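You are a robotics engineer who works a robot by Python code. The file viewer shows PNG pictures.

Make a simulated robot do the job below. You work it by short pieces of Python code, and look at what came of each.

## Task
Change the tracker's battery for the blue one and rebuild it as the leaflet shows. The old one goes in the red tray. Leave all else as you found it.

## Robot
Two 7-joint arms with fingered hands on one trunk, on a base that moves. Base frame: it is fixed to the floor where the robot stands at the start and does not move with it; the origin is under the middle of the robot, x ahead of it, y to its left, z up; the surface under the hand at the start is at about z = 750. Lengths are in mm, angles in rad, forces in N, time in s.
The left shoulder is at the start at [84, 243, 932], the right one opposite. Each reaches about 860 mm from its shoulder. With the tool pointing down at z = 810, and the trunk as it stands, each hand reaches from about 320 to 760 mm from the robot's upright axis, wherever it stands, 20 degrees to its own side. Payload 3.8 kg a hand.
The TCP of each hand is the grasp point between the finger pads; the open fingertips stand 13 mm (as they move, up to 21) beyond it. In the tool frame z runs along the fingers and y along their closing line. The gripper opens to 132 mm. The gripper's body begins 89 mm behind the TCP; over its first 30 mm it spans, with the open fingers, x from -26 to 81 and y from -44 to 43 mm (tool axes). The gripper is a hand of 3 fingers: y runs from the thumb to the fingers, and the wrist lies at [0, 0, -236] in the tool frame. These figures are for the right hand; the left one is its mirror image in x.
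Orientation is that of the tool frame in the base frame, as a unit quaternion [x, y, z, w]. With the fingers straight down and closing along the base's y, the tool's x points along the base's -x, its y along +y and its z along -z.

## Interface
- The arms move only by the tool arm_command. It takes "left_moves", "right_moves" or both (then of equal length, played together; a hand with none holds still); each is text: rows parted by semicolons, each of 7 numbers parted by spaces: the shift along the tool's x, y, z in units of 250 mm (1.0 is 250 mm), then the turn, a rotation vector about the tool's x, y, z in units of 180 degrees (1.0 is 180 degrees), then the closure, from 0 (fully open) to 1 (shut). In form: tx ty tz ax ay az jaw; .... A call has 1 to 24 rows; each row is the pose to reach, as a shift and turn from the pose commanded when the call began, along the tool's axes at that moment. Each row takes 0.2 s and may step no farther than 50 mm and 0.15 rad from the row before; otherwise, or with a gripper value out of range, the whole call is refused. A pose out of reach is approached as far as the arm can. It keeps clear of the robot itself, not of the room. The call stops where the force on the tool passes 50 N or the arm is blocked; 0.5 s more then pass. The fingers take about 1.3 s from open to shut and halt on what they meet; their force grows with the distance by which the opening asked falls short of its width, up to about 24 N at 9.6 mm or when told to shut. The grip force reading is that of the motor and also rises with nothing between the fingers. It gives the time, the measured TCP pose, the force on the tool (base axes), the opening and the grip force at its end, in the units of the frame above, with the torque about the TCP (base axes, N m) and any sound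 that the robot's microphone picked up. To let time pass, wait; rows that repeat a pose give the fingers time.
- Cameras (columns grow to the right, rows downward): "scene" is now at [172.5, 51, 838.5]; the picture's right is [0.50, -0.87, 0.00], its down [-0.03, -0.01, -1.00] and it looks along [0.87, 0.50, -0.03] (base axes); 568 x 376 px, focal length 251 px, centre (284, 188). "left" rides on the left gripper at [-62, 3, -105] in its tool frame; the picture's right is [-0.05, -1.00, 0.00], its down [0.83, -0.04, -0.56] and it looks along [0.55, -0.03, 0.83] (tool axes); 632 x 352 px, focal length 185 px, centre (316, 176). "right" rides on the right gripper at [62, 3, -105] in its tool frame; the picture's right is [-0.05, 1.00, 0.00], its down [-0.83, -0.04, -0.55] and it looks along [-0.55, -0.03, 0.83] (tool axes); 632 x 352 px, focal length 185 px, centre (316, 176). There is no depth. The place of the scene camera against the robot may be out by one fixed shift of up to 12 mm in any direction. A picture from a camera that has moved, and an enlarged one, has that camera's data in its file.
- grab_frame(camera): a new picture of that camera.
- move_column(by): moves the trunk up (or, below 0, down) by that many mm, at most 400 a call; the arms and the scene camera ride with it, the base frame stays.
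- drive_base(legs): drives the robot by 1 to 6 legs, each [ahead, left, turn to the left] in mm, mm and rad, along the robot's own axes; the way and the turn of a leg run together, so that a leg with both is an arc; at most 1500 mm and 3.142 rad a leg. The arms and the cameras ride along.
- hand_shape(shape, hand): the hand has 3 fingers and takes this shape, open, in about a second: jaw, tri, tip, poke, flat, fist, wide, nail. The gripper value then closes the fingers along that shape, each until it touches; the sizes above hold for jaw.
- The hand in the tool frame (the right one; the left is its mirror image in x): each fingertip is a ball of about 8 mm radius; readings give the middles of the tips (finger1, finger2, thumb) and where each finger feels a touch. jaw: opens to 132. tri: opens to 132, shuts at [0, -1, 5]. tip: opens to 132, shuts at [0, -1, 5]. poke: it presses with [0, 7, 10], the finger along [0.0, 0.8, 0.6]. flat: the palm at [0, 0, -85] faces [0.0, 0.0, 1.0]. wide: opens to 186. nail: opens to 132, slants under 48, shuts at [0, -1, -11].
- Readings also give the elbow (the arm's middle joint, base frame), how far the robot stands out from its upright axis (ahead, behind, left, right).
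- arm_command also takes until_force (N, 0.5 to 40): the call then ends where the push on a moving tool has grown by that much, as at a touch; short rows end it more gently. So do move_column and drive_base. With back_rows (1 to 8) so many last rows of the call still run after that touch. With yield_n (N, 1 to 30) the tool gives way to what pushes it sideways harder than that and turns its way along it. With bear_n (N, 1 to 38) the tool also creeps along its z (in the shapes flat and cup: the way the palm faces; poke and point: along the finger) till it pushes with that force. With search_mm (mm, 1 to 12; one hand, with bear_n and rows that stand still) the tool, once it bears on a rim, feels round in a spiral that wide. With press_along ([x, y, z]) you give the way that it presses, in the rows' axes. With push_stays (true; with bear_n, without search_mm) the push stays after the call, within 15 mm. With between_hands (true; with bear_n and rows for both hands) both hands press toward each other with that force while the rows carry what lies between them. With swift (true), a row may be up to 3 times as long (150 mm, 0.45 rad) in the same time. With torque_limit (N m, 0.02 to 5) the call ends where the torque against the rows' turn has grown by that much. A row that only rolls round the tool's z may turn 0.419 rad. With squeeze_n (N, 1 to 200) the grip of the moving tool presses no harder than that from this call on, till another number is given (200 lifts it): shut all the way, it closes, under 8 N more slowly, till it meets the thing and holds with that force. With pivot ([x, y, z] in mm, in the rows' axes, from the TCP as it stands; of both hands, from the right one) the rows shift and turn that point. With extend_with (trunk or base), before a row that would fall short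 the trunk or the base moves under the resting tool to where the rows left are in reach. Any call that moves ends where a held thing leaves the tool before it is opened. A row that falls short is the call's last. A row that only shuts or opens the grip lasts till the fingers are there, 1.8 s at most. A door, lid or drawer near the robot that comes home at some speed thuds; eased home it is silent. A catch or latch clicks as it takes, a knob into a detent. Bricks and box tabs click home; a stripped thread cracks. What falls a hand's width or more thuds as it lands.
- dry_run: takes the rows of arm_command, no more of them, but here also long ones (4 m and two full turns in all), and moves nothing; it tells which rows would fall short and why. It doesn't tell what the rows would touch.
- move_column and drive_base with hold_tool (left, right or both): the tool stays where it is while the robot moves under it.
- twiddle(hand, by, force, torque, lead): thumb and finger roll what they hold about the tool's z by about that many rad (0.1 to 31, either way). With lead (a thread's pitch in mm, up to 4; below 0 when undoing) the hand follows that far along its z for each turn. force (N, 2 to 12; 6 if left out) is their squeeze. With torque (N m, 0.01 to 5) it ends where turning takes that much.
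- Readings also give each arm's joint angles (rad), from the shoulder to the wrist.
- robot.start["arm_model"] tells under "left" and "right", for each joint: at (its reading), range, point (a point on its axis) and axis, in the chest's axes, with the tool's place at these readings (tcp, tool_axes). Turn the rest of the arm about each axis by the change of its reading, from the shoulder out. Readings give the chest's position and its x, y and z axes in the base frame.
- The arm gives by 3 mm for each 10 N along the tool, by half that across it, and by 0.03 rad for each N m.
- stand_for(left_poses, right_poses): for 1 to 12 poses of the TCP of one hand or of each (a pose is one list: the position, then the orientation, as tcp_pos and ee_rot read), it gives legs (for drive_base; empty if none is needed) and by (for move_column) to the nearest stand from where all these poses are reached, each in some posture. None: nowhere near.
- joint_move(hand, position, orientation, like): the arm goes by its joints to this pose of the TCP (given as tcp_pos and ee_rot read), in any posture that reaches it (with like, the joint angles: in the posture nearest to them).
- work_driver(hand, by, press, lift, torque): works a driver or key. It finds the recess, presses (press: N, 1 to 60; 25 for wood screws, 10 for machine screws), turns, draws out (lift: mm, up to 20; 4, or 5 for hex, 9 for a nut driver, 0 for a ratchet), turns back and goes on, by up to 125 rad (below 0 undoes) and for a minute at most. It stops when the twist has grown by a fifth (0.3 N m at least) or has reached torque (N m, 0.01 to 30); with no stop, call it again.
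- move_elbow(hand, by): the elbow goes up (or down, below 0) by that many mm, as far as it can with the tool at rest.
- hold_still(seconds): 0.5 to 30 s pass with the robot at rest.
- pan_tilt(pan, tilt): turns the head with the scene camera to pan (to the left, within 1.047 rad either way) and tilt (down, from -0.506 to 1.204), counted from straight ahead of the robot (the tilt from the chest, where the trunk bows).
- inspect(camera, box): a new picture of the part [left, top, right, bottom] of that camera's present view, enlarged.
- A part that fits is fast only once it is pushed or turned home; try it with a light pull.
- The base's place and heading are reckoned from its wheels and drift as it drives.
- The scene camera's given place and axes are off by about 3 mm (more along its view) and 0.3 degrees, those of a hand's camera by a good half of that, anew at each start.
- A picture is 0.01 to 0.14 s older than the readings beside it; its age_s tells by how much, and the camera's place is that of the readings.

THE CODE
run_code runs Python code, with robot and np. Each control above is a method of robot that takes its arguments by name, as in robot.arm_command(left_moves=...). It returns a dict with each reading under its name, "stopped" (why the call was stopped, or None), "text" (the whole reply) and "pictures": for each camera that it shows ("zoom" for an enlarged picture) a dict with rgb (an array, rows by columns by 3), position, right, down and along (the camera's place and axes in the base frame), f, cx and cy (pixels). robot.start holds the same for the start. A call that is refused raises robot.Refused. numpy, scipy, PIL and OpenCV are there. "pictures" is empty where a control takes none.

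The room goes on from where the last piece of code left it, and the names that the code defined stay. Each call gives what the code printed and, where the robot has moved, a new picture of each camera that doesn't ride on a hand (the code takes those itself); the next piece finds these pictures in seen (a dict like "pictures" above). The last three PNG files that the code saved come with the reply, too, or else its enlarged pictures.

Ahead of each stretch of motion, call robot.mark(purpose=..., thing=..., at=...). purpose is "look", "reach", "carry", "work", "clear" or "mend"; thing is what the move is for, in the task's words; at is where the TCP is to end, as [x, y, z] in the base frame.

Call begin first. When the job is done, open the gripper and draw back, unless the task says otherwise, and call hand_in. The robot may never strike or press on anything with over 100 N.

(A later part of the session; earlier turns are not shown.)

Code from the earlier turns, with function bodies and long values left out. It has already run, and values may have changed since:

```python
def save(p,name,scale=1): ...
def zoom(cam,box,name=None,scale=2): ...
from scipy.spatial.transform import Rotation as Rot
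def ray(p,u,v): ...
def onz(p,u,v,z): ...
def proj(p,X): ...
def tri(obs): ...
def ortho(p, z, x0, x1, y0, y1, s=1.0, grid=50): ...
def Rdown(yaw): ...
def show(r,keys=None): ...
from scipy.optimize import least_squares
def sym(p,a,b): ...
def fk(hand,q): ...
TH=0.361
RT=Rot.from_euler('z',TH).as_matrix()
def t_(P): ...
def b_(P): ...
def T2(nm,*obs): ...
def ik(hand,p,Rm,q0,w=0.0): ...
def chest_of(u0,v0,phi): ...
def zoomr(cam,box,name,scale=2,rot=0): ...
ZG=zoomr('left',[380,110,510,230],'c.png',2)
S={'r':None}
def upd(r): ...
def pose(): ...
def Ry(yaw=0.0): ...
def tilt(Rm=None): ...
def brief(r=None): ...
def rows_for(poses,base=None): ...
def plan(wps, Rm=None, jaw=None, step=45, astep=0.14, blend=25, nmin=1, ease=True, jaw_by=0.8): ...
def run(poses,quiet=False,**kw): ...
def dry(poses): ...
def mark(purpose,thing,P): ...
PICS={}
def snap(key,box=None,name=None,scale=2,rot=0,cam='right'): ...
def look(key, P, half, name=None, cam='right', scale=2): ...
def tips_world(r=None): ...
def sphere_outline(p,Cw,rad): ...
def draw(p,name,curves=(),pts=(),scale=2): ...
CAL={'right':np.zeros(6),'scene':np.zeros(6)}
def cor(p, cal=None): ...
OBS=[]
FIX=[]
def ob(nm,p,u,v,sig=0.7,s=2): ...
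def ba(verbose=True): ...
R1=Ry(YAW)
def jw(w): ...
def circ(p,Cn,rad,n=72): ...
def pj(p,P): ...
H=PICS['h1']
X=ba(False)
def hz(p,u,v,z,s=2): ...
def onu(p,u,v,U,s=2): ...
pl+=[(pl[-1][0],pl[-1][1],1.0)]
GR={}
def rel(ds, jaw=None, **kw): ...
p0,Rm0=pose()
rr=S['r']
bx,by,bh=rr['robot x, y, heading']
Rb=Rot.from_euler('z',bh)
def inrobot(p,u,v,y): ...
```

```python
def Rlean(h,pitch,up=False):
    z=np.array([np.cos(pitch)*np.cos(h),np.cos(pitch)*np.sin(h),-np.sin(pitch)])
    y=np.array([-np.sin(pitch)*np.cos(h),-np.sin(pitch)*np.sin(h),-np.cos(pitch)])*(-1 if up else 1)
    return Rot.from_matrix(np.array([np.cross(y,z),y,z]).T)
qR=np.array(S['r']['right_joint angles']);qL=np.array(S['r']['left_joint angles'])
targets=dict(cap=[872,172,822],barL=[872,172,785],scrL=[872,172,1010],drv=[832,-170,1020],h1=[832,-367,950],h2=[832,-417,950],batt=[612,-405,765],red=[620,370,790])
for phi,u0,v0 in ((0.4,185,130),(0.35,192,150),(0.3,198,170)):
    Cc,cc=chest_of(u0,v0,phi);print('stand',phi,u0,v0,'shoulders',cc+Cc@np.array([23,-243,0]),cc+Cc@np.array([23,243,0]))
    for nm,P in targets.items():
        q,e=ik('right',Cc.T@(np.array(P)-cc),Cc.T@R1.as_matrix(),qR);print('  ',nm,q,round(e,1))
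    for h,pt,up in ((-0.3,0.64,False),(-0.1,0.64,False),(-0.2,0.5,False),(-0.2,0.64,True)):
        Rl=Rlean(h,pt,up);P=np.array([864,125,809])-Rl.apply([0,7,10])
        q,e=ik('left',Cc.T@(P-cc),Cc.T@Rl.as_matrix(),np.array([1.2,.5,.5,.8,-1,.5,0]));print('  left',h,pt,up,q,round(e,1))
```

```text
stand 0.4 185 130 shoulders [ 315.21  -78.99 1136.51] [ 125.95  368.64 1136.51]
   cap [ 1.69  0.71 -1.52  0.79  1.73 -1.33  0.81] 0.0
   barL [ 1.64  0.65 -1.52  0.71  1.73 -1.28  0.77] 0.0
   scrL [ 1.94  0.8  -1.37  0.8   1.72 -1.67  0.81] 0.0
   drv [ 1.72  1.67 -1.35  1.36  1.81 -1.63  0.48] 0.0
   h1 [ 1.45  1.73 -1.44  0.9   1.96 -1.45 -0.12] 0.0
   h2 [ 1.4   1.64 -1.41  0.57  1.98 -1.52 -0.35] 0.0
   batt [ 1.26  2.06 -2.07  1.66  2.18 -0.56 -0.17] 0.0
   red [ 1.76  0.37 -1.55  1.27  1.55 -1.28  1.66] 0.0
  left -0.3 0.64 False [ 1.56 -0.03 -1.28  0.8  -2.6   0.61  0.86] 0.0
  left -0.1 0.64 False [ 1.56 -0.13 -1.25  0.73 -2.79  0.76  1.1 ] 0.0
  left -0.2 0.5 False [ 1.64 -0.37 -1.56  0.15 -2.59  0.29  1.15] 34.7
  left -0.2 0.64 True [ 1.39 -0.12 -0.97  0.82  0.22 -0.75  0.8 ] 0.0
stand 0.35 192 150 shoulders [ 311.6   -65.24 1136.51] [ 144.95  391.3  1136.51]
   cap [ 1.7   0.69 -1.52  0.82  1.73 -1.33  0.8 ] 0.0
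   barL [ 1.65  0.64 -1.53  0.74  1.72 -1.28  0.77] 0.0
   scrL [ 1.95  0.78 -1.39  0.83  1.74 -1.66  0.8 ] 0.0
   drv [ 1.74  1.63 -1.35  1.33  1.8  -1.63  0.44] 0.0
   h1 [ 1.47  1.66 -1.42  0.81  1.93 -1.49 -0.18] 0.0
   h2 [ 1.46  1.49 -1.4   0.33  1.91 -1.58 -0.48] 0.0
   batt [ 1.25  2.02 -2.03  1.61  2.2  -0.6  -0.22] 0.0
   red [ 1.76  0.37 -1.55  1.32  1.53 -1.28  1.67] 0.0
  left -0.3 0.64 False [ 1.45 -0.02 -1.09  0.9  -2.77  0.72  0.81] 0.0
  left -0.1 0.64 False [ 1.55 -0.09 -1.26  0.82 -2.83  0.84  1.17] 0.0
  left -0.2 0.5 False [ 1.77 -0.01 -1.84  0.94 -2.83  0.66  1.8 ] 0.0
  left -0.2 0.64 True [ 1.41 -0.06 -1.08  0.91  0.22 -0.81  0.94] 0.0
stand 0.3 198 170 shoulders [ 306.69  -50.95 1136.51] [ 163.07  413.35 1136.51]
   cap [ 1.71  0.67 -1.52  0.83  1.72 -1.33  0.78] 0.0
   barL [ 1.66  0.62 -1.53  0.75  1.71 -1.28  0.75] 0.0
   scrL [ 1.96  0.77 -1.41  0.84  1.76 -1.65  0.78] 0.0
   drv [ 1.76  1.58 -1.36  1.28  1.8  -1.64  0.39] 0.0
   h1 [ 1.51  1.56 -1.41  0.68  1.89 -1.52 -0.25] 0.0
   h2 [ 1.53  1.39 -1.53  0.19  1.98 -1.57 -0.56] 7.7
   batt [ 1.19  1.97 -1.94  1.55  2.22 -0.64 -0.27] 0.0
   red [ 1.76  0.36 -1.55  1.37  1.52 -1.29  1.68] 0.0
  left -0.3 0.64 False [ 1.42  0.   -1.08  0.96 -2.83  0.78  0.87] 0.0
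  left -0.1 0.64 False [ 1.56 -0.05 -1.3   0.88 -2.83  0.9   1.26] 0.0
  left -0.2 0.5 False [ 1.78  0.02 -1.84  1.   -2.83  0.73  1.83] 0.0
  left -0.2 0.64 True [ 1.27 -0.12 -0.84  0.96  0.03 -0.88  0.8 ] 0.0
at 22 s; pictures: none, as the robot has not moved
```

```python
def cur_stand():
    bx,by,bh=S['r']['robot x, y, heading'];p=t_([bx,by,0]);return bh-TH,p[0],p[1]
def xfer(P,Rm,stand):
    ph,u,v=cur_stand();Rz=Rot.from_euler('z',ph-stand[0])
    return np.array([u,v,0])+Rz.apply(np.asarray(P,float)-[stand[1],stand[2],0]),Rz*Rm
def posel(P,Rm): return [float(x) for x in np.r_[b_(P),(Rot.from_matrix(RT)*Rm).as_quat()]]
def lpose():
    r=S['r'];return t_(r['left_tcp_pos']),Rot.from_matrix(RT.T)*Rot.from_quat(r['left_ee_rot'])
for stand in ((0.4,187,128),(0.35,192,145),(0.3,198,170)):
    print(stand)
    for nm,P in targets.items():
        t=robot.stand_for(right_poses=[posel(*xfer(P,R1,stand))]);print('  ',nm,t['legs'],t['by'],end=';')
    print()
    for h,pt,up in ((-0.3,0.64,False),(-0.1,0.64,False),(-0.2,0.64,True)):
        Rl=Rlean(h,pt,up);P=np.array([864,125,809])-Rl.apply([0,7,10])
        P2,R2=xfer(P,Rl,stand)
        t=robot.stand_for(left_poses=[posel(P2,R2)]);print('  left',h,up,t['legs'],t['by'])
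        p0,Rm0=lpose();Pm=xfer([650,250,950],Rl,stand)[0]
        print('     ',robot.dry_run(left_moves=rows_for([(Pm,R2,0),(P2+[0,0,40],R2,0),(P2,R2,0)],lpose()))['text'])
```

```text
(0.4, 187, 128)
   cap [[75.0, 0.0, 0.0]] -100.0;   barL [[75.0, 0.0, 0.0]] -100.0;   scrL [[150.0, 75.0, 0.0]] 0.0;   drv [[0.0, -75.0, 0.0]] 0.0;   h1 [[0.0, -75.0, 0.0]] 0.0;   h2 [[0.0, -75.0, 0.0]] 0.0;   batt [] 0.0;   red [] -100.0;
  left -0.3 False [[0.0, 0.0, -0.262]] -100.0
      left hand would fall short: row 1, 2, 3 (row 1: joint 1, 2 at its end (1 is at the shoulder); short by 114.0 mm and 0.297 rad; another posture of the arm reaches the last pose; with extend_with the robot looks for a place from which the rows are in reach)
left fingertips at the last pose, as now bent (base frame): [[546.0, 545.0, 758.0], [556.0, 524.0, 758.0], [631.0, 572.0, 878.0]]
  left -0.1 False [[0.0, 0.0, -0.524]] 0.0
      left hand would fall short: row 1, 2, 3 (row 1: joint 1, 2 at its end (1 is at the shoulder); short by 131.0 mm and 0.384 rad; another posture of the arm reaches the last pose; with extend_with the robot looks for a place from which the rows are in reach)
left fingertips at the last pose, as now bent (base frame): [[548.0, 537.0, 758.0], [563.0, 517.0, 758.0], [626.0, 579.0, 878.0]]
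  left -0.2 True [[0.0, 0.0, -0.262]] -100.0
      left hand would fall short: row 1, 2, 3 (row 1: joint 2 at its end (1 is at the shoulder); short by 201.0 mm and 0.942 rad; another posture of the arm reaches the last pose; with extend_with the robot looks for a place from which the rows are in reach)
left fingertips at the last pose, as now bent (base frame): [[628.0, 561.0, 866.0], [616.0, 582.0, 866.0], [545.0, 526.0, 747.0]]
(0.35, 192, 145)
   cap [[75.0, 0.0, 0.0]] -100.0;   barL [[75.0, 0.0, 0.0]] -100.0;   scrL [[150.0, 75.0, 0.0]] 0.0;   drv [[0.0, -75.0, 0.0]] 0.0;   h1 [[0.0, -75.0, 0.0]] 0.0;   h2 [[0.0, -75.0, 0.0]] 0.0;   batt [] 0.0;   red [] -100.0;
  left -0.3 False [[75.0, 0.0, 0.0]] -100.0
      left hand would fall short: row 1, 2, 3 (row 1: joint 1, 2 at its end (1 is at the shoulder); short by 106.0 mm and 0.297 rad; another posture of the arm reaches the last pose; with extend_with the robot looks for a place from which the rows are in reach)
left fingertips at the last pose, as now bent (base frame): [[532.0, 552.0, 758.0], [543.0, 531.0, 758.0], [615.0, 583.0, 878.0]]
  left -0.1 False [[0.0, 0.0, -0.262]] -100.0
      left hand would fall short: row 1, 2, 3 (row 1: joint 2 at its end (1 is at the shoulder); short by 124.0 mm and 0.367 rad; another posture of the arm reaches the last pose; with extend_with the robot looks for a place from which the rows are in reach)
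left fingertips at the last pose, as now bent (base frame): [[535.0, 543.0, 758.0], [550.0, 525.0, 758.0], [610.0, 590.0, 878.0]]
  left -0.2 True [[0.0, -75.0, 0.0]] -100.0
      left hand would fall short: row 1, 2, 3 (row 1: joint 2 at its end (1 is at the shoulder); short by 199.0 mm and 0.942 rad; another posture of the arm reaches the last pose; with extend_with the robot looks for a place from which the rows are in reach)
left fingertips at the last pose, as now bent (base frame): [[613.0, 572.0, 866.0], [599.0, 592.0, 866.0], [531.0, 532.0, 747.0]]
(0.3, 198, 170)
   cap [[75.0, 0.0, 0.0]] -100.0;   barL [[75.0, 0.0, 0.0]] -100.0;   scrL [[150.0, 75.0, 0.0]] 0.0;   drv [[75.0, 0.0, 0.0]] 0.0;   h1 [[0.0, -75.0, 0.0]] 0.0;   h2 [[0.0, -75.0, 0.0]] 0.0;   batt [] 0.0;   red [] -100.0;
  left -0.3 False [[75.0, 0.0, 0.0]] -100.0
      left hand would fall short: row 1, 2, 3 (row 1: joint 2 at its end (1 is at the shoulder); short by 109.0 mm and 0.314 rad; another posture of the arm reaches the last pose; with extend_with the robot looks for a place from which the rows are in reach)
left fingertips at the last pose, as now bent (base frame): [[523.0, 553.0, 758.0], [535.0, 532.0, 758.0], [605.0, 587.0, 878.0]]
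  left -0.1 False [[0.0, -75.0, 0.0]] -100.0
      left hand would fall short: row 1, 2, 3 (row 1: joint 2 at its end (1 is at the shoulder); short by 126.0 mm and 0.401 rad; another posture of the arm reaches the last pose; with extend_with the robot looks for a place from which the rows are in reach)
left fingertips at the last pose, as now bent (base frame): [[526.0, 544.0, 758.0], [543.0, 526.0, 758.0], [600.0, 595.0, 878.0]]
  left -0.2 True [[0.0, -75.0, 0.0]] -100.0
      left hand would fall short: row 1, 2, 3 (row 1: joint 2 at its end (1 is at the shoulder); short by 203.0 mm and 0.96 rad; another posture of the arm reaches the last pose; with extend_with the robot looks for a place from which the rows are in reach)
left fingertips at the last pose, as now bent (base frame): [[603.0, 577.0, 866.0], [589.0, 596.0, 866.0], [524.0, 533.0, 747.0]]
at 22 s; pictures: scene
```

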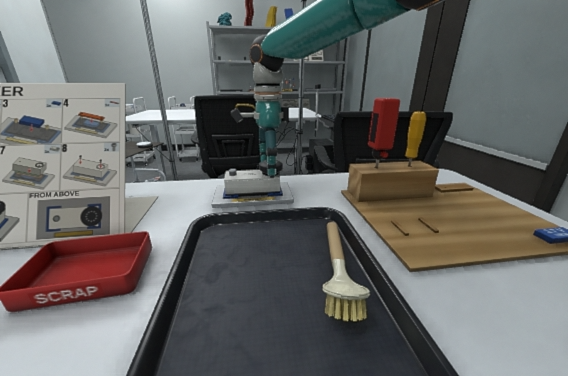

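```python
for stand in ((0.4,187,128),(0.33,195,150)):
    print(stand)
    for nm,P in targets.items():
        P2,R2=xfer(P,R1,stand)
        t=robot.dry_run(right_moves=rows_for([(pose()[0]+[-60,0,100],R1,0.4),(P2,R2,0.4)]))['text'].split('\n')[0];print('  ',nm,t)
    for h,pt,up,via in ((-0.3,0.64,False,[560,420,1000]),(-0.3,0.64,False,[520,500,1100]),(-0.3,0.64,True,[560,420,1000])):
        Rl=Rlean(h,pt,up);P=np.array([864,125,809])-Rl.apply([0,7,10])
        P2,R2=xfer(P,Rl,stand)
        p0,Rm0=lpose();Pm,Rmm=xfer(via,Rlean(0.5,0.8,up),stand)
        print('     ',robot.dry_run(left_moves=rows_for([(Pm,Rmm,0),(P2+[0,0,40],R2,0),(P2,R2,0)],lpose()))['text'].split('\n')[0])
```

```text
(0.4, 187, 128)
   cap every row is in reach
   barL every row is in reach
   scrL every row is in reach
   drv every row is in reach
   h1 every row is in reach
   h2 every row is in reach
   batt every row is in reach
   red every row is in reach
      left hand would fall short: row 1, 2, 3 (row 1: joint 2 at its end (1 is at the shoulder); short by 21.0 mm and 0.122 rad; another posture of the arm reaches the last pose; with extend_with the robot looks for a place from which the rows are in reach)
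      left hand would fall short: row 2, 3 (row 2: joint 2 at its end (1 is at the shoulder); short by 455.0 mm and 0.698 rad; another posture of the arm reaches the last pose; with extend_with the robot looks for a place from which the rows are in reach)
      left hand would fall short: row 1, 2, 3 (row 1: joint 2 at its end (1 is at the shoulder); short by 51.0 mm and 0.279 rad; another posture of the arm reaches the last pose; with extend_with the robot looks for a place from which the rows are in reach)
(0.33, 195, 150)
   cap every row is in reach
   barL every row is in reach
   scrL every row is in reach
   drv every row is in reach
   h1 every row is in reach
   h2 every row is in reach
   batt every row is in reach
   red every row is in reach
      left hand would fall short: row 1, 2, 3 (row 1: joint 2 at its end (1 is at the shoulder); short by 18.0 mm and 0.122 rad; another posture of the arm reaches the last pose; with extend_with the robot looks for a place from which the rows are in reach)
      left hand would fall short: row 2, 3 (row 2: joint 2 at its end (1 is at the shoulder); short by 445.0 mm and 0.681 rad; another posture of the arm reaches the last pose; with extend_with the robot looks for a place from which the rows are in reach)
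      left hand would fall short: row 1, 2, 3 (row 1: joint 2 at its end (1 is at the shoulder); short by 42.0 mm and 0.244 rad; another posture of the arm reaches the last pose; with extend_with the robot looks for a place from which the rows are in reach)
at 22 s; pictures: scene
```

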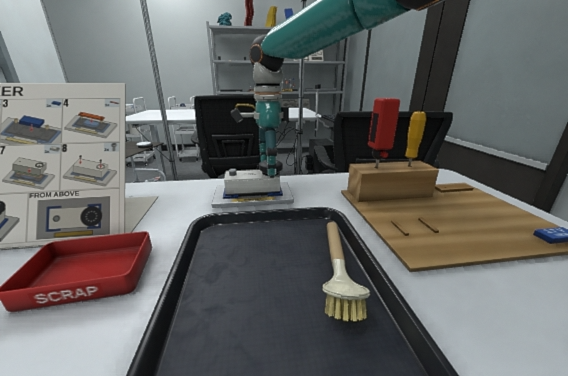

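```python
mark('mend','round puck, to be pulled with the tracker held down',[873,80,872])
run(plan([[873,80,872]],R1,jw(76),step=25))
ph,u,v=cur_stand();tgt=(0.38,186,130);dth=tgt[0]-ph
d=Rot.from_euler('z',-ph).apply([tgt[1]-u,tgt[2]-v,0])[:2]
V=np.array([[np.sin(dth)/dth,-(1-np.cos(dth))/dth],[(1-np.cos(dth))/dth,np.sin(dth)/dth]])
al=np.linalg.solve(V,d);print(al,dth)
r=upd(robot.drive_base(legs=[[float(al[0]),float(al[1]),float(dth)]],hold_tool='right'));show(r);print(cur_stand(),pose()[0])
snap('l4',None,'a.png',cam='left');snap('h2',None,'b.png')
```

```text
t 22.3 P [870.17  79.79 874.  ] rot [-1. -3. 13.] F [-0.5  0.2  0.2] T [-0.01  0.01  0.01] w 75.4 gf 0.1 stop None
    right_fingertips: [[11.5, 45.0, 5.5], [-12.3, 46.0, 4.3], [0.4, -46.7, 4.0]]
    right_joint angles: [1.553, 1.372, -1.45, 1.084, 1.803, -1.344, 0.794]
    right joints allow a turn about the tool's z of: [2.269, -3.665]
[96.22 19.28] -0.394
t: 26.2
left_tcp_pos: [139.1, 685.7, 1111.2]
left_ee_rot: [-0.36, 0.933, 0.0, 0.0]
left_wrist_force: [-0.5, 0.1, 1.2]
left_ft_torque: [0.02, 0.03, 0.0]
left_grip_width: 131.6
left_finger_force: 0.0
left_shape: jaw
left_fingertips: [[-12.2, 74.7, 4.4], [11.4, 74.0, 5.5], [0.3, -74.8, 4.4]]
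left_joint angles: [0.328, 2.033, 0.412, 1.998, -0.983, 1.726, -0.906]
left_elbow: [-151.4, 641.2, 1285.2]
right_tcp_pos: [787.4, 376.3, 872.3]
right_ee_rot: [0.568, 0.823, -0.001, -0.002]
right_wrist_force: [0.4, -0.1, -0.7]
right_ft_torque: [0.02, -0.03, 0.05]
right_grip_width: 75.4
right_finger_force: 0.1
right_shape: jaw
right_fingertips: [[11.5, 45.0, 5.5], [-12.3, 46.0, 4.3], [0.4, -46.7, 4.0]]
right_joint angles: [1.716, 1.009, -1.487, 1.108, 1.735, -1.379, 0.824]
right_elbow: [651.3, 117.4, 1162.5]
trunk travel left (down, up): [-438.0, 43.0]
robot x, y, heading: [130.8, 191.4, 0.731]
stands out: [688.0, 280.0, 602.0, 475.0]
chest position: [142.3, 199.6, 1143.4]
chest axes: [[0.7075, 0.6387, -0.3024], [-0.67, 0.7423, 0.0001], [0.2246, 0.2025, 0.9532]]
head pan, tilt: [-0.899, 0.401]
(0.37, np.float64(189.9735510258017), np.float64(132.86327525184353)) [869.56  73.93 872.3 ]
at 26 s; pictures: scene, a.png, b.png
```

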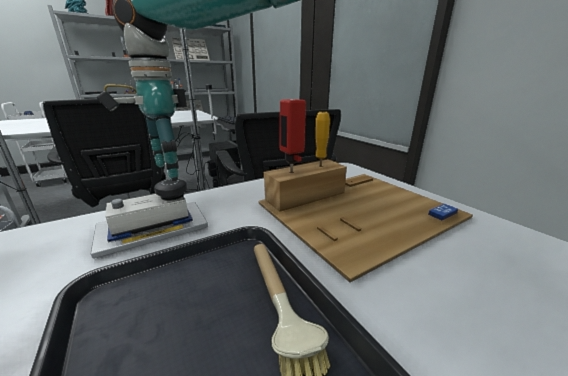

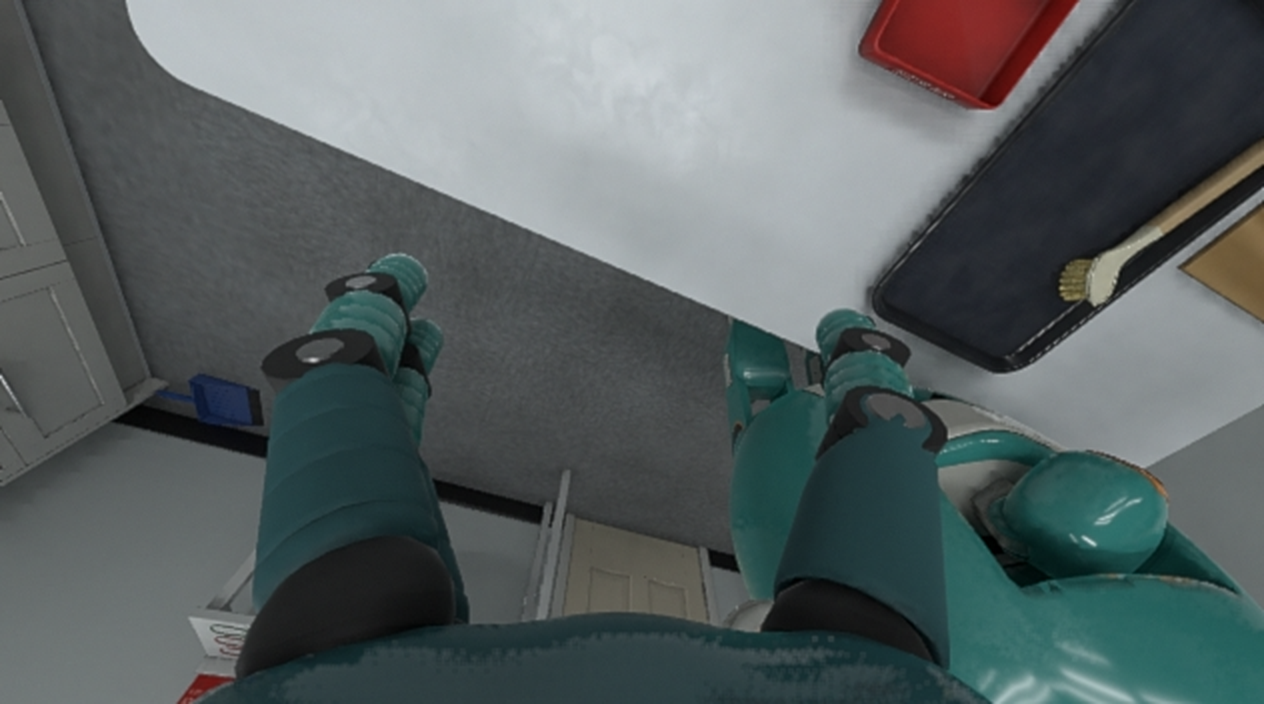

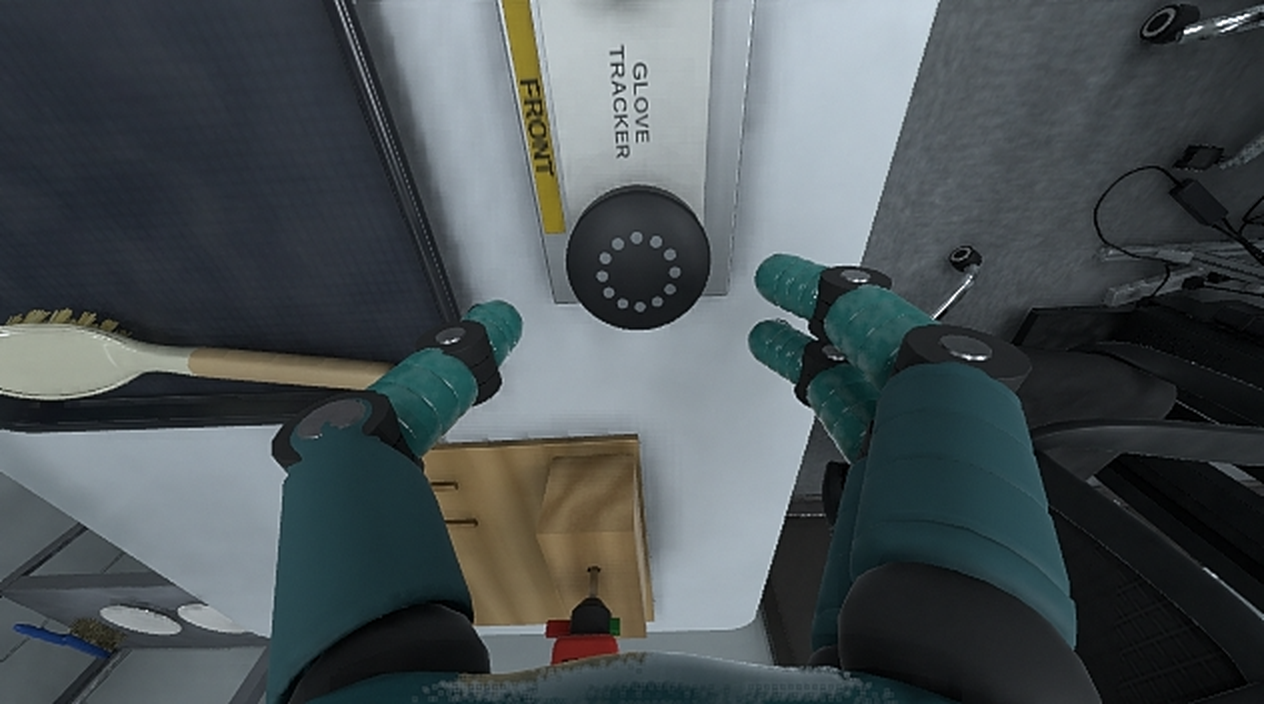

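```python
X2=dict(X)
p=look('h2a',[873,85,825],48);draw(p,'a.png',[],[pj(p,X[k]) for k in X])
p=snap('h2s',[88,175,212,262],cam='scene');draw(p,'b.png',[sphere_outline(cor(p),c,8) for c in tips_world()],[pj(p,X[k]) for k in X])
p=snap('h2c',[245,270,350,335]);draw(p,'c.png',[],[pj(p,X[k]) for k in X])
```

```text
at 26 s; pictures: a.png, b.png, c.png
```

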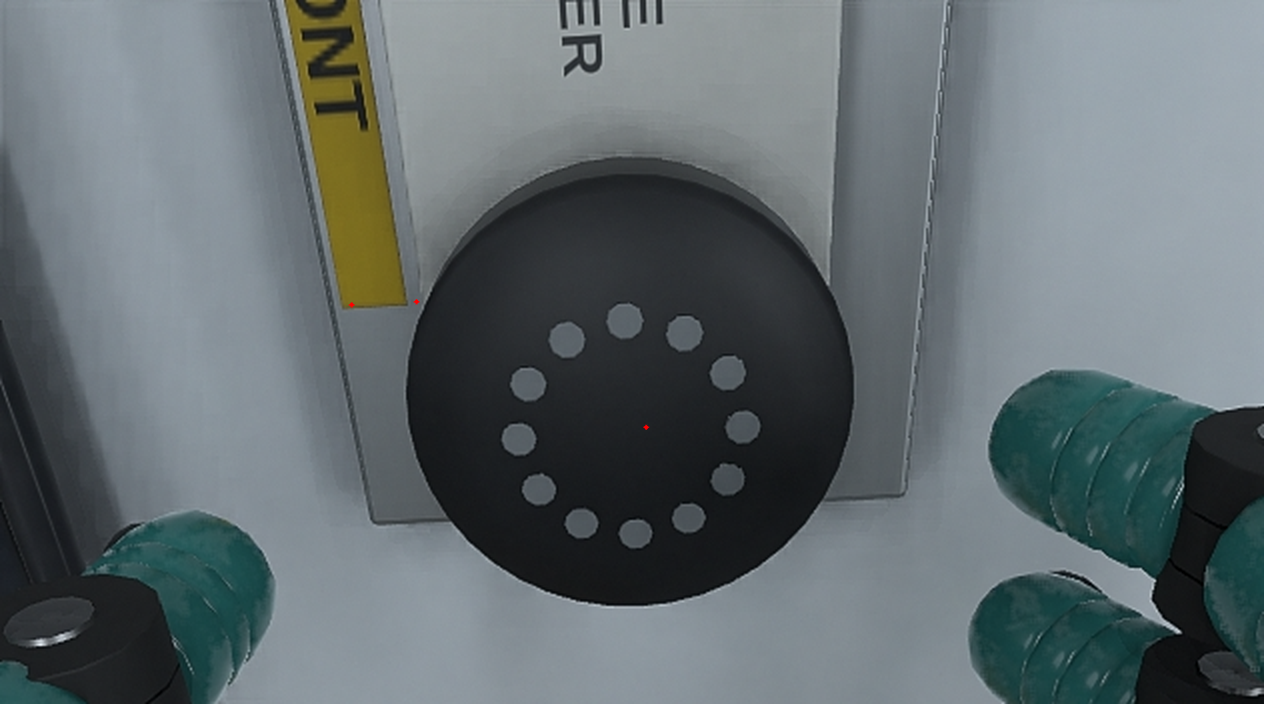

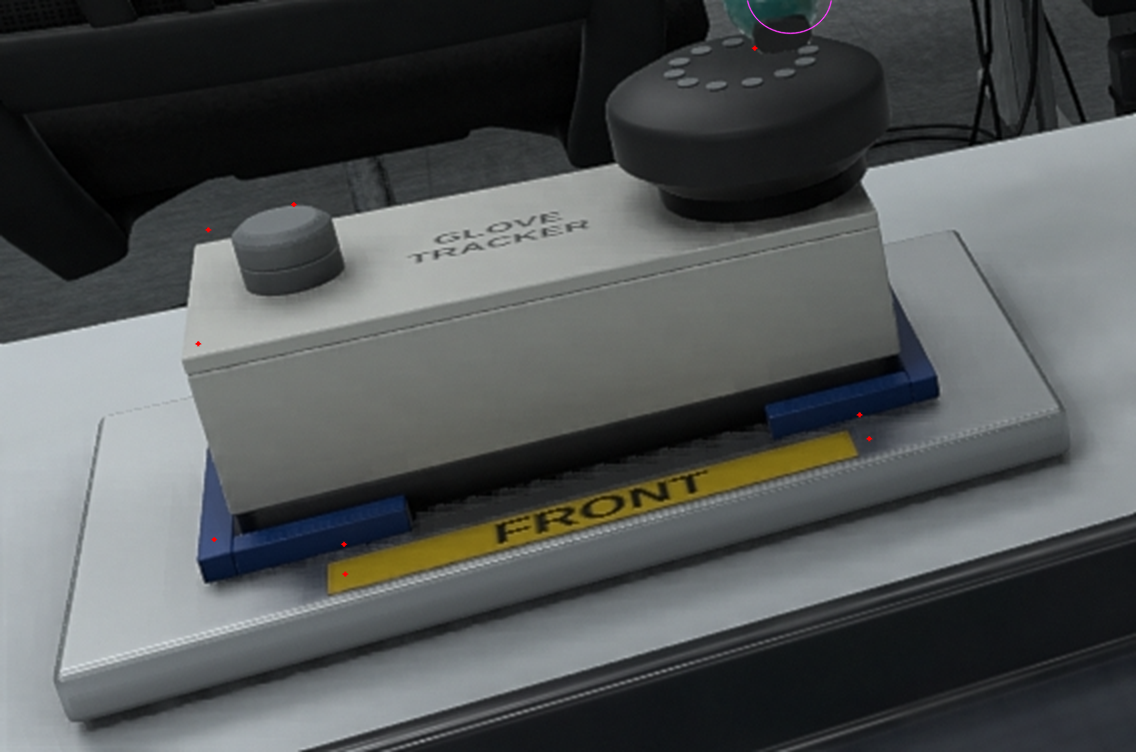

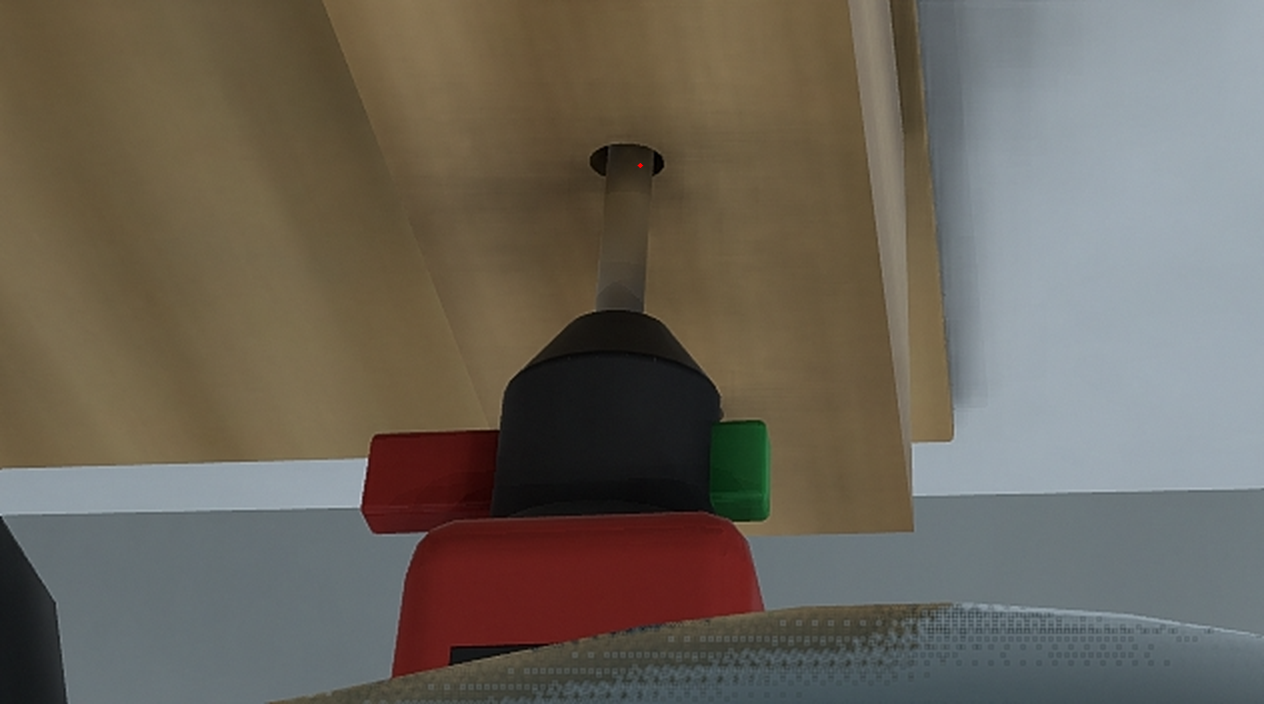

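```python
for o in OBS: o[1]['old']=True
H=PICS['h2a'];ob('puckTop',H,630.5,433);ob('yelR1',H,342,308);ob('yelR2',H,407,304);ob('redhole',PICS['h2c'],627,161)
H=PICS['h2s']
for nm,u,v in (('puckTop',741,62),('capTop',282,220),('coverFL',182,361),('coverBL',194,244),('brFL',197,559),('yelL1',329,595),('yelL2',328,564),('yelR1',857,455),('yelR2',848,431)): ob(nm,H,u,v)
def ba(verbose=True):
    names=sorted({o[0] for o in OBS});idx={n:i for i,n in enumerate(names)}
    X0=np.array([tri([(cor(o[1]),*o[2]) for o in OBS if o[0]==n])[0] for n in names]);cen=b_([873,80,0])
    def f(x):
        cal={'right':x[:6]*[1,1,1,.001,.001,.001],'scene':x[6:12]*[1,1,1,.001,.001,.001]};Xn=x[15:].reshape(-1,3);cache={}
        Xo=Rot.from_euler('z',x[14]/1000).apply(Xn-cen)+cen+[x[12],x[13],0]
        def cc(p):
            if id(p) not in cache: cache[id(p)]=cor(p,cal)
            return cache[id(p)]
        res=[(proj(cc(p),(Xo if p.get('old') else Xn)[idx[n]])-uv)/s for n,p,uv,s in OBS]+[(proj(cc(p),W)-uv)/s for p,W,uv,s in FIX]
        return np.r_[np.concatenate(res),x[:3]/1.7,x[3:6]/3.5,x[6:9]/8,x[9:12]/6]
    s=least_squares(f,np.r_[np.zeros(15),X0.ravel()]);x=s.x
    CAL['right']=x[:6]*[1,1,1,.001,.001,.001];CAL['scene']=x[6:12]*[1,1,1,.001,.001,.001]
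    X={n:t_(x[15:].reshape(-1,3)[idx[n]]) for n in names}
    if verbose:
        print('cal',x[:15]);r_=s.fun[:2*len(OBS)].reshape(-1,2)
        for n in names: print(n,X[n],[r_[i].round(1).tolist() for i,o in enumerate(OBS) if o[0]==n])
        print(s.fun[2*len(OBS):-12].round(1))
    return X
X=ba()
p=snap('h2t',[110,135,205,198],cam='scene');draw(p,'b.png',[sphere_outline(cor(p),c,8) for c in tips_world()],[pj(p,X[k]) for k in X])
```

```text
cal [ -1.33  -0.28   2.42  -8.47   2.58  -3.04   7.15 -11.5   -6.31 -12.76  -6.29  -5.65   1.64   1.18   0.45]
brFL [834.53 196.25 771.07] [[-2.0, 0.2], [1.5, 1.5], [-0.1, 1.1], [1.0, -0.5]]
capTop [870.06 171.53 824.46] [[-1.8, 1.2], [-0.4, 1.3], [0.4, 2.5], [-2.3, 0.8]]
coverBL [898.63 191.06 811.03] [[-0.4, -1.0], [0.9, 0.1], [0.1, 0.5], [-0.0, 0.8]]
coverFL [840.95 190.08 811.  ] [[-1.7, 1.0], [-2.0, 1.5], [0.2, 1.2], [-0.9, 0.7]]
puckTop [871.48  78.9  841.35] [[2.8, -0.6], [0.5, 0.2], [1.1, 2.1], [-1.4, -2.4], [0.2, -1.9], [1.6, -1.2]]
redhole [ 827.68 -168.31  832.35] [[0.4, -3.1], [1.0, -2.0], [-0.4, 1.7]]
yelL1 [818.07 174.74 765.36] [[-1.3, 0.6], [0.5, -1.0], [0.1, 0.2], [0.6, -1.1]]
yelL2 [829.85 175.01 765.47] [[-1.3, 0.8], [-0.2, -0.0], [-0.0, 0.1], [0.8, -0.9]]
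yelR1 [819.32  74.43 765.73] [[1.6, 0.1], [-0.5, -0.7], [1.4, 0.6], [-1.2, -2.4], [-0.5, -1.2], [1.4, -1.3]]
yelR2 [831.22  74.41 765.48] [[0.2, 0.6], [-0.6, -1.4], [1.3, 0.7], [-0.7, -1.9], [-0.6, -0.7], [1.3, -1.5]]
[ 1.7  0.8  0.8  1.4 -3.1  0.4 -0.   3.8  1.6  1.2]
at 26 s; pictures: b.png
```

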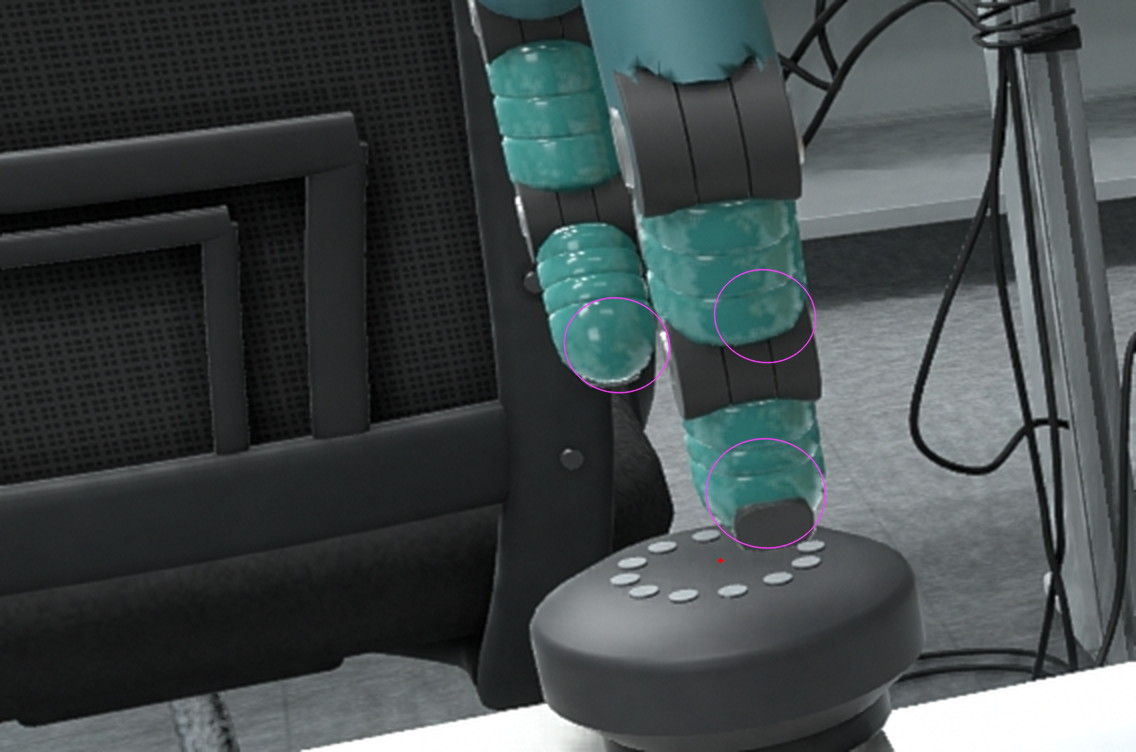

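```python
robot.mark(purpose='reach',thing='tracker cover, to hold it down',at=[float(x) for x in b_([856,130,820])])
r=upd(robot.hand_shape(shape='poke',hand='left'));print(r['left_fingertips'],r['left_grip_width'],r['left_shape'],r['stopped'])
snap('l5',None,'a.png',cam='left')
ph,u0,v0=cur_stand();Cc=RT.T@np.array(r['chest axes']).T;cc=t_(r['chest position'])
qL=np.array(r['left_joint angles'])
for h,pt,up in ((-0.3,0.64,False),(-0.2,0.64,False),(-0.3,0.8,False)):
  Rl=Rlean(h,pt,up);P=np.array([866,128,810])-Rl.apply([0,7,10])
  for seed in ([1.5,0.2,-1.2,.8,-2.5,.6,0.8],[1.5,0.2,-1.2,.8,0.5,-.6,-2.3],[.5,0.2,0,.8,-1,1,-1],[2.5,0.2,-2.2,.8,-1.5,.6,0.8],[1.5,0.2,1.2,.8,-1.5,.6,-1]):
    q,e=ik('left',Cc.T@(P-cc),Cc.T@Rl.as_matrix(),np.array(seed));print(h,pt,q,round(e,1),(cc+Cc@fk('left',q)[2][3]).round(0))
```

```text
[[-11.8, 14.8, -17.8], [12.6, 14.8, -17.5], [-0.2, 25.9, -13.5]] 0.0 poke None
-0.3 0.64 [ 1.56  0.03 -1.3   0.88 -2.62  0.63  0.92] 0.0 [ 460.  374. 1030.]
-0.3 0.64 [ 1.56  0.03 -1.29  0.88  0.52 -0.64 -2.23] 0.0 [ 459.  374. 1029.]
-0.3 0.64 [ 1.36 -0.07 -0.86  0.87 -2.83  0.73  0.57] 0.0 [435. 354. 982.]
-0.3 0.64 [ 1.89  0.01 -1.98  0.88 -2.41  0.41  1.52] 0.0 [ 480.  349. 1112.]
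-0.3 0.64 [ 1.36 -0.07 -0.86  0.87 -2.83  0.73  0.57] 0.0 [435. 354. 982.]
-0.2 0.64 [ 1.57 -0.01 -1.32  0.86 -2.7   0.71  1.07] 0.0 [ 460.  361. 1032.]
-0.2 0.64 [ 1.64  0.01 -1.44  0.86  0.5  -0.68 -1.97] 0.0 [ 466.  361. 1047.]
-0.2 0.64 [ 1.44 -0.06 -1.03  0.86  0.28 -0.77 -2.29] 0.0 [444. 352. 999.]
-0.2 0.64 [ 1.92 -0.04 -2.02  0.86 -2.37  0.49  1.63] 0.0 [ 479.  331. 1115.]
-0.2 0.64 [ 1.46 -0.05 -1.09  0.86 -2.83  0.76  0.89] 0.0 [ 447.  354. 1005.]
-0.3 0.8 [ 1.7  -0.03 -1.4   0.7  -2.19  0.67  0.69] 0.0 [ 470.  345. 1064.]
-0.3 0.8 [ 1.65 -0.04 -1.28  0.7   0.86 -0.71 -2.5 ] 0.0 [ 467.  344. 1054.]
-0.3 0.8 [ 1.62 -0.06 -1.19  0.69 -2.35  0.74  0.6 ] 0.0 [ 464.  343. 1046.]
-0.3 0.8 [ 1.97 -0.08 -2.1   0.69 -1.56  0.38  0.86] 0.0 [ 477.  317. 1124.]
-0.3 0.8 [ 1.43 -0.21 -0.56  0.68 -2.83  0.87  0.29] 0.0 [ 441.  313. 1003.]
at 28 s; pictures: scene, a.png
```

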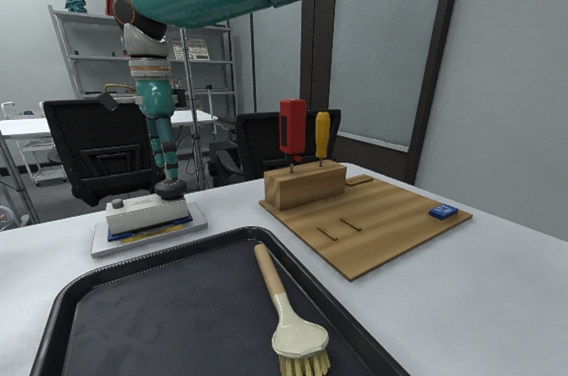

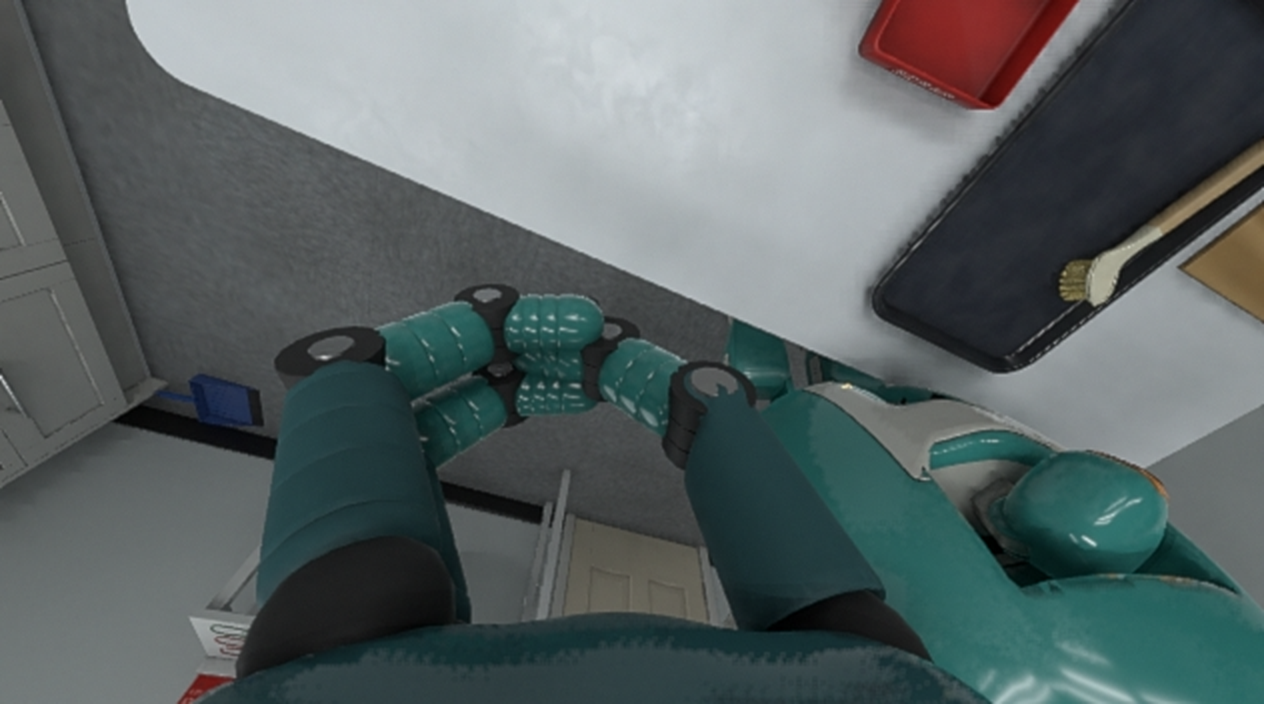

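```python
print(r['text'])
r=upd(robot.hold_still(seconds=0.5));print(r['left_fingertips'],r['left_grip_width'],r['left_finger_force'],r.get('left_touch'))
snap('l5z',[190,120,400,250],'a.png',cam='left')
```

```text
t: 27.8
left_tcp_pos: [139.2, 685.9, 1111.1]
left_ee_rot: [-0.36, 0.933, -0.001, -0.001]
left_wrist_force: [0.2, 0.1, -0.2]
left_ft_torque: [-0.02, 0.01, -0.03]
left_grip_width: 0.0
left_finger_force: 0.1
left_shape: poke
left_fingertips: [[-11.8, 14.8, -17.8], [12.6, 14.8, -17.5], [-0.2, 25.9, -13.5]]
left_joint angles: [0.328, 2.033, 0.412, 1.998, -0.983, 1.726, -0.906]
left_elbow: [-151.4, 641.2, 1285.2]
right_tcp_pos: [787.4, 376.5, 872.3]
right_ee_rot: [0.568, 0.823, -0.001, -0.002]
right_wrist_force: [0.5, -0.7, -0.4]
right_ft_torque: [-0.01, 0.01, -0.01]
right_grip_width: 75.4
right_finger_force: 0.0
right_shape: jaw
right_fingertips: [[11.5, 45.0, 5.5], [-12.3, 46.0, 4.3], [0.4, -46.7, 4.0]]
right_joint angles: [1.716, 1.009, -1.487, 1.107, 1.735, -1.381, 0.824]
right_elbow: [651.3, 117.4, 1162.5]
trunk travel left (down, up): [-438.0, 43.0]
robot x, y, heading: [130.8, 191.5, 0.731]
stands out: [688.0, 280.0, 602.0, 475.0]
chest position: [142.3, 199.9, 1143.4]
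chest axes: [[0.7076, 0.6386, -0.3025], [-0.67, 0.7424, 0.0], [0.2246, 0.2027, 0.9531]]
head pan, tilt: [-0.899, 0.401]
[[-11.3, 14.8, -19.5], [12.0, 14.8, -20.7], [0.7, 25.5, -14.7]] 0.0 0.1 None
at 28 s; pictures: scene, a.png
```

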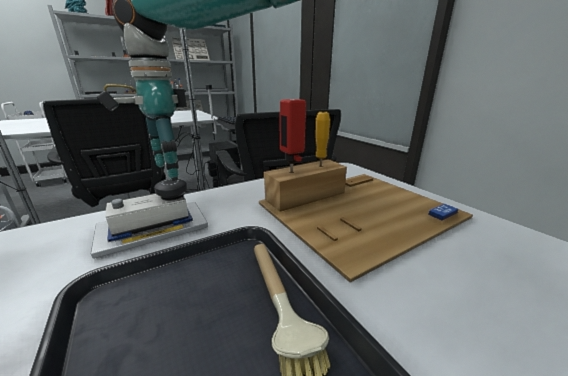

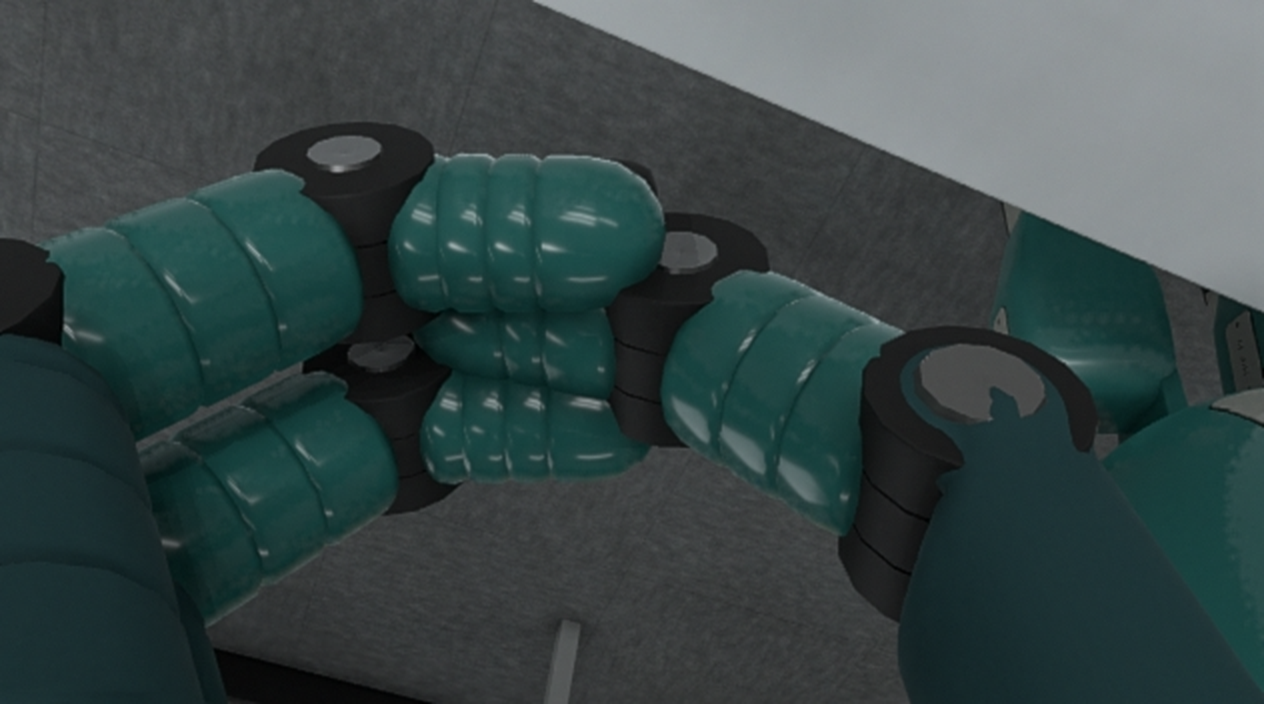

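```python
def intool(p,u,v,x=None,z=None,y=None,s=2):
    o,d=ray(cor(p),u/s,v/s);Rm=Rot.from_quat(p['q']);o=Rm.inv().apply(o-p['tcp']);d=Rm.inv().apply(d)
    k,val=(0,x) if x is not None else ((2,z) if z is not None else (1,y))
    return o+d*(val-o[k])/d[k]
for nm,key,u,v,x in (('w75 thumb dist','h2',452,336,10.5),('w75 thumb mid','h2',328,418,12),('f1 dist','h2',853,275,21.5),('f2 dist','h2',832,352,-2.5),('f1 mid','h2',967,348,23),
   ('w50 thumb dist','g1',187,334,10.5),('f1 dist','g1',1157,160,21.5),('f2 dist','g1',1113,383,-2.5),('w105 thumb dist','h0',403,338,10.5),('thumb mid','h0',312,420,12),('f1 dist','h0',900,278,21.5),('f1 mid','h0',992,351,23)):
    print(nm,intool(PICS[key],u,v,x=x))
```

```text
w75 thumb dist [ 10.5  -48.42 -19.66]
w75 thumb mid [ 12.   -59.52 -51.4 ]
f1 dist [ 21.5   55.35 -16.81]
f2 dist [ -2.5   56.68 -15.84]
f1 mid [ 23.    56.68 -52.  ]
w50 thumb dist [ 10.5  -40.22 -18.4 ]
f1 dist [ 21.5   44.73 -14.32]
f2 dist [ -2.5   46.54 -12.7 ]
w105 thumb dist [ 10.5  -63.48 -18.7 ]
thumb mid [ 12.   -64.13 -51.27]
f1 dist [ 21.5   65.1  -18.49]
f1 mid [ 23.    59.89 -52.31]
at 28 s; pictures: none, as the robot has not moved
```

```python
r=upd(robot.hand_shape(shape='flat',hand='left'));print(r['left_fingertips'],r['left_grip_width'],r['left_shape'],r['stopped'])
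snap('l6',None,'a.png',cam='left')
for h,pt,up in ((-0.3,0.25,False),(-0.2,0.3,False),(-0.3,0.25,True)):
  Rl=Rlean(h,pt,up);P=np.array([866,132,819])-Rl.apply([0,-36 if up else 40,13])
  for seed in ([1.5,0.2,-1.2,.8,-2.5,.6,0.8],[1.5,0.2,-1.2,.8,0.5,-.6,-2.3],[1.5,0.2,-1.2,.8,0.,-.6,1]):
    q,e=ik('left',Cc.T@(P-cc),Cc.T@Rl.as_matrix(),np.array(seed));print(h,pt,up,q,round(e,1),(cc+Cc@fk('left',q)[2][3]).round(0))
```

```text
[[-11.9, 12.0, 13.7], [12.2, 12.2, 14.2], [0.2, 19.7, 2.6]] 125.8 flat None
-0.3 0.25 False [ 0.97 -0.37 -0.11  0.99 -2.83  0.35 -0.5 ] 22.7 [360. 284. 909.]
-0.3 0.25 False [ 1.26  0.04 -1.01  1.05 -0.31 -0.5  -1.96] 0.0 [416. 390. 952.]
-0.3 0.25 False [ 1.74  0.11 -1.84  1.06 -0.24 -0.67 -0.98] 0.0 [ 473.  391. 1074.]
-0.2 0.3 False [ 2.13 -0.21 -2.54  1.   -2.83  0.68  2.7 ] 11.1 [ 469.  274. 1152.]
-0.2 0.3 False [ 1.4   0.05 -1.23  1.04 -0.23 -0.68 -1.72] 0.0 [439. 387. 988.]
-0.2 0.3 False [ 1.87  0.02 -2.01  1.04  0.03 -0.74 -0.92] 0.0 [ 479.  357. 1104.]
-0.3 0.25 True [ 1.23  0.02 -0.97  1.05 -0.32 -0.49  1.14] 0.0 [411. 386. 946.]
-0.3 0.25 True [ 0.96 -0.37 -0.2   1.03 -0.04 -0.38 -0.11] 0.0 [356. 282. 907.]
-0.3 0.25 True [ 1.37  0.09 -1.23  1.05 -0.34 -0.55  1.48] 0.0 [433. 403. 980.]
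at 29 s; pictures: scene, a.png
```

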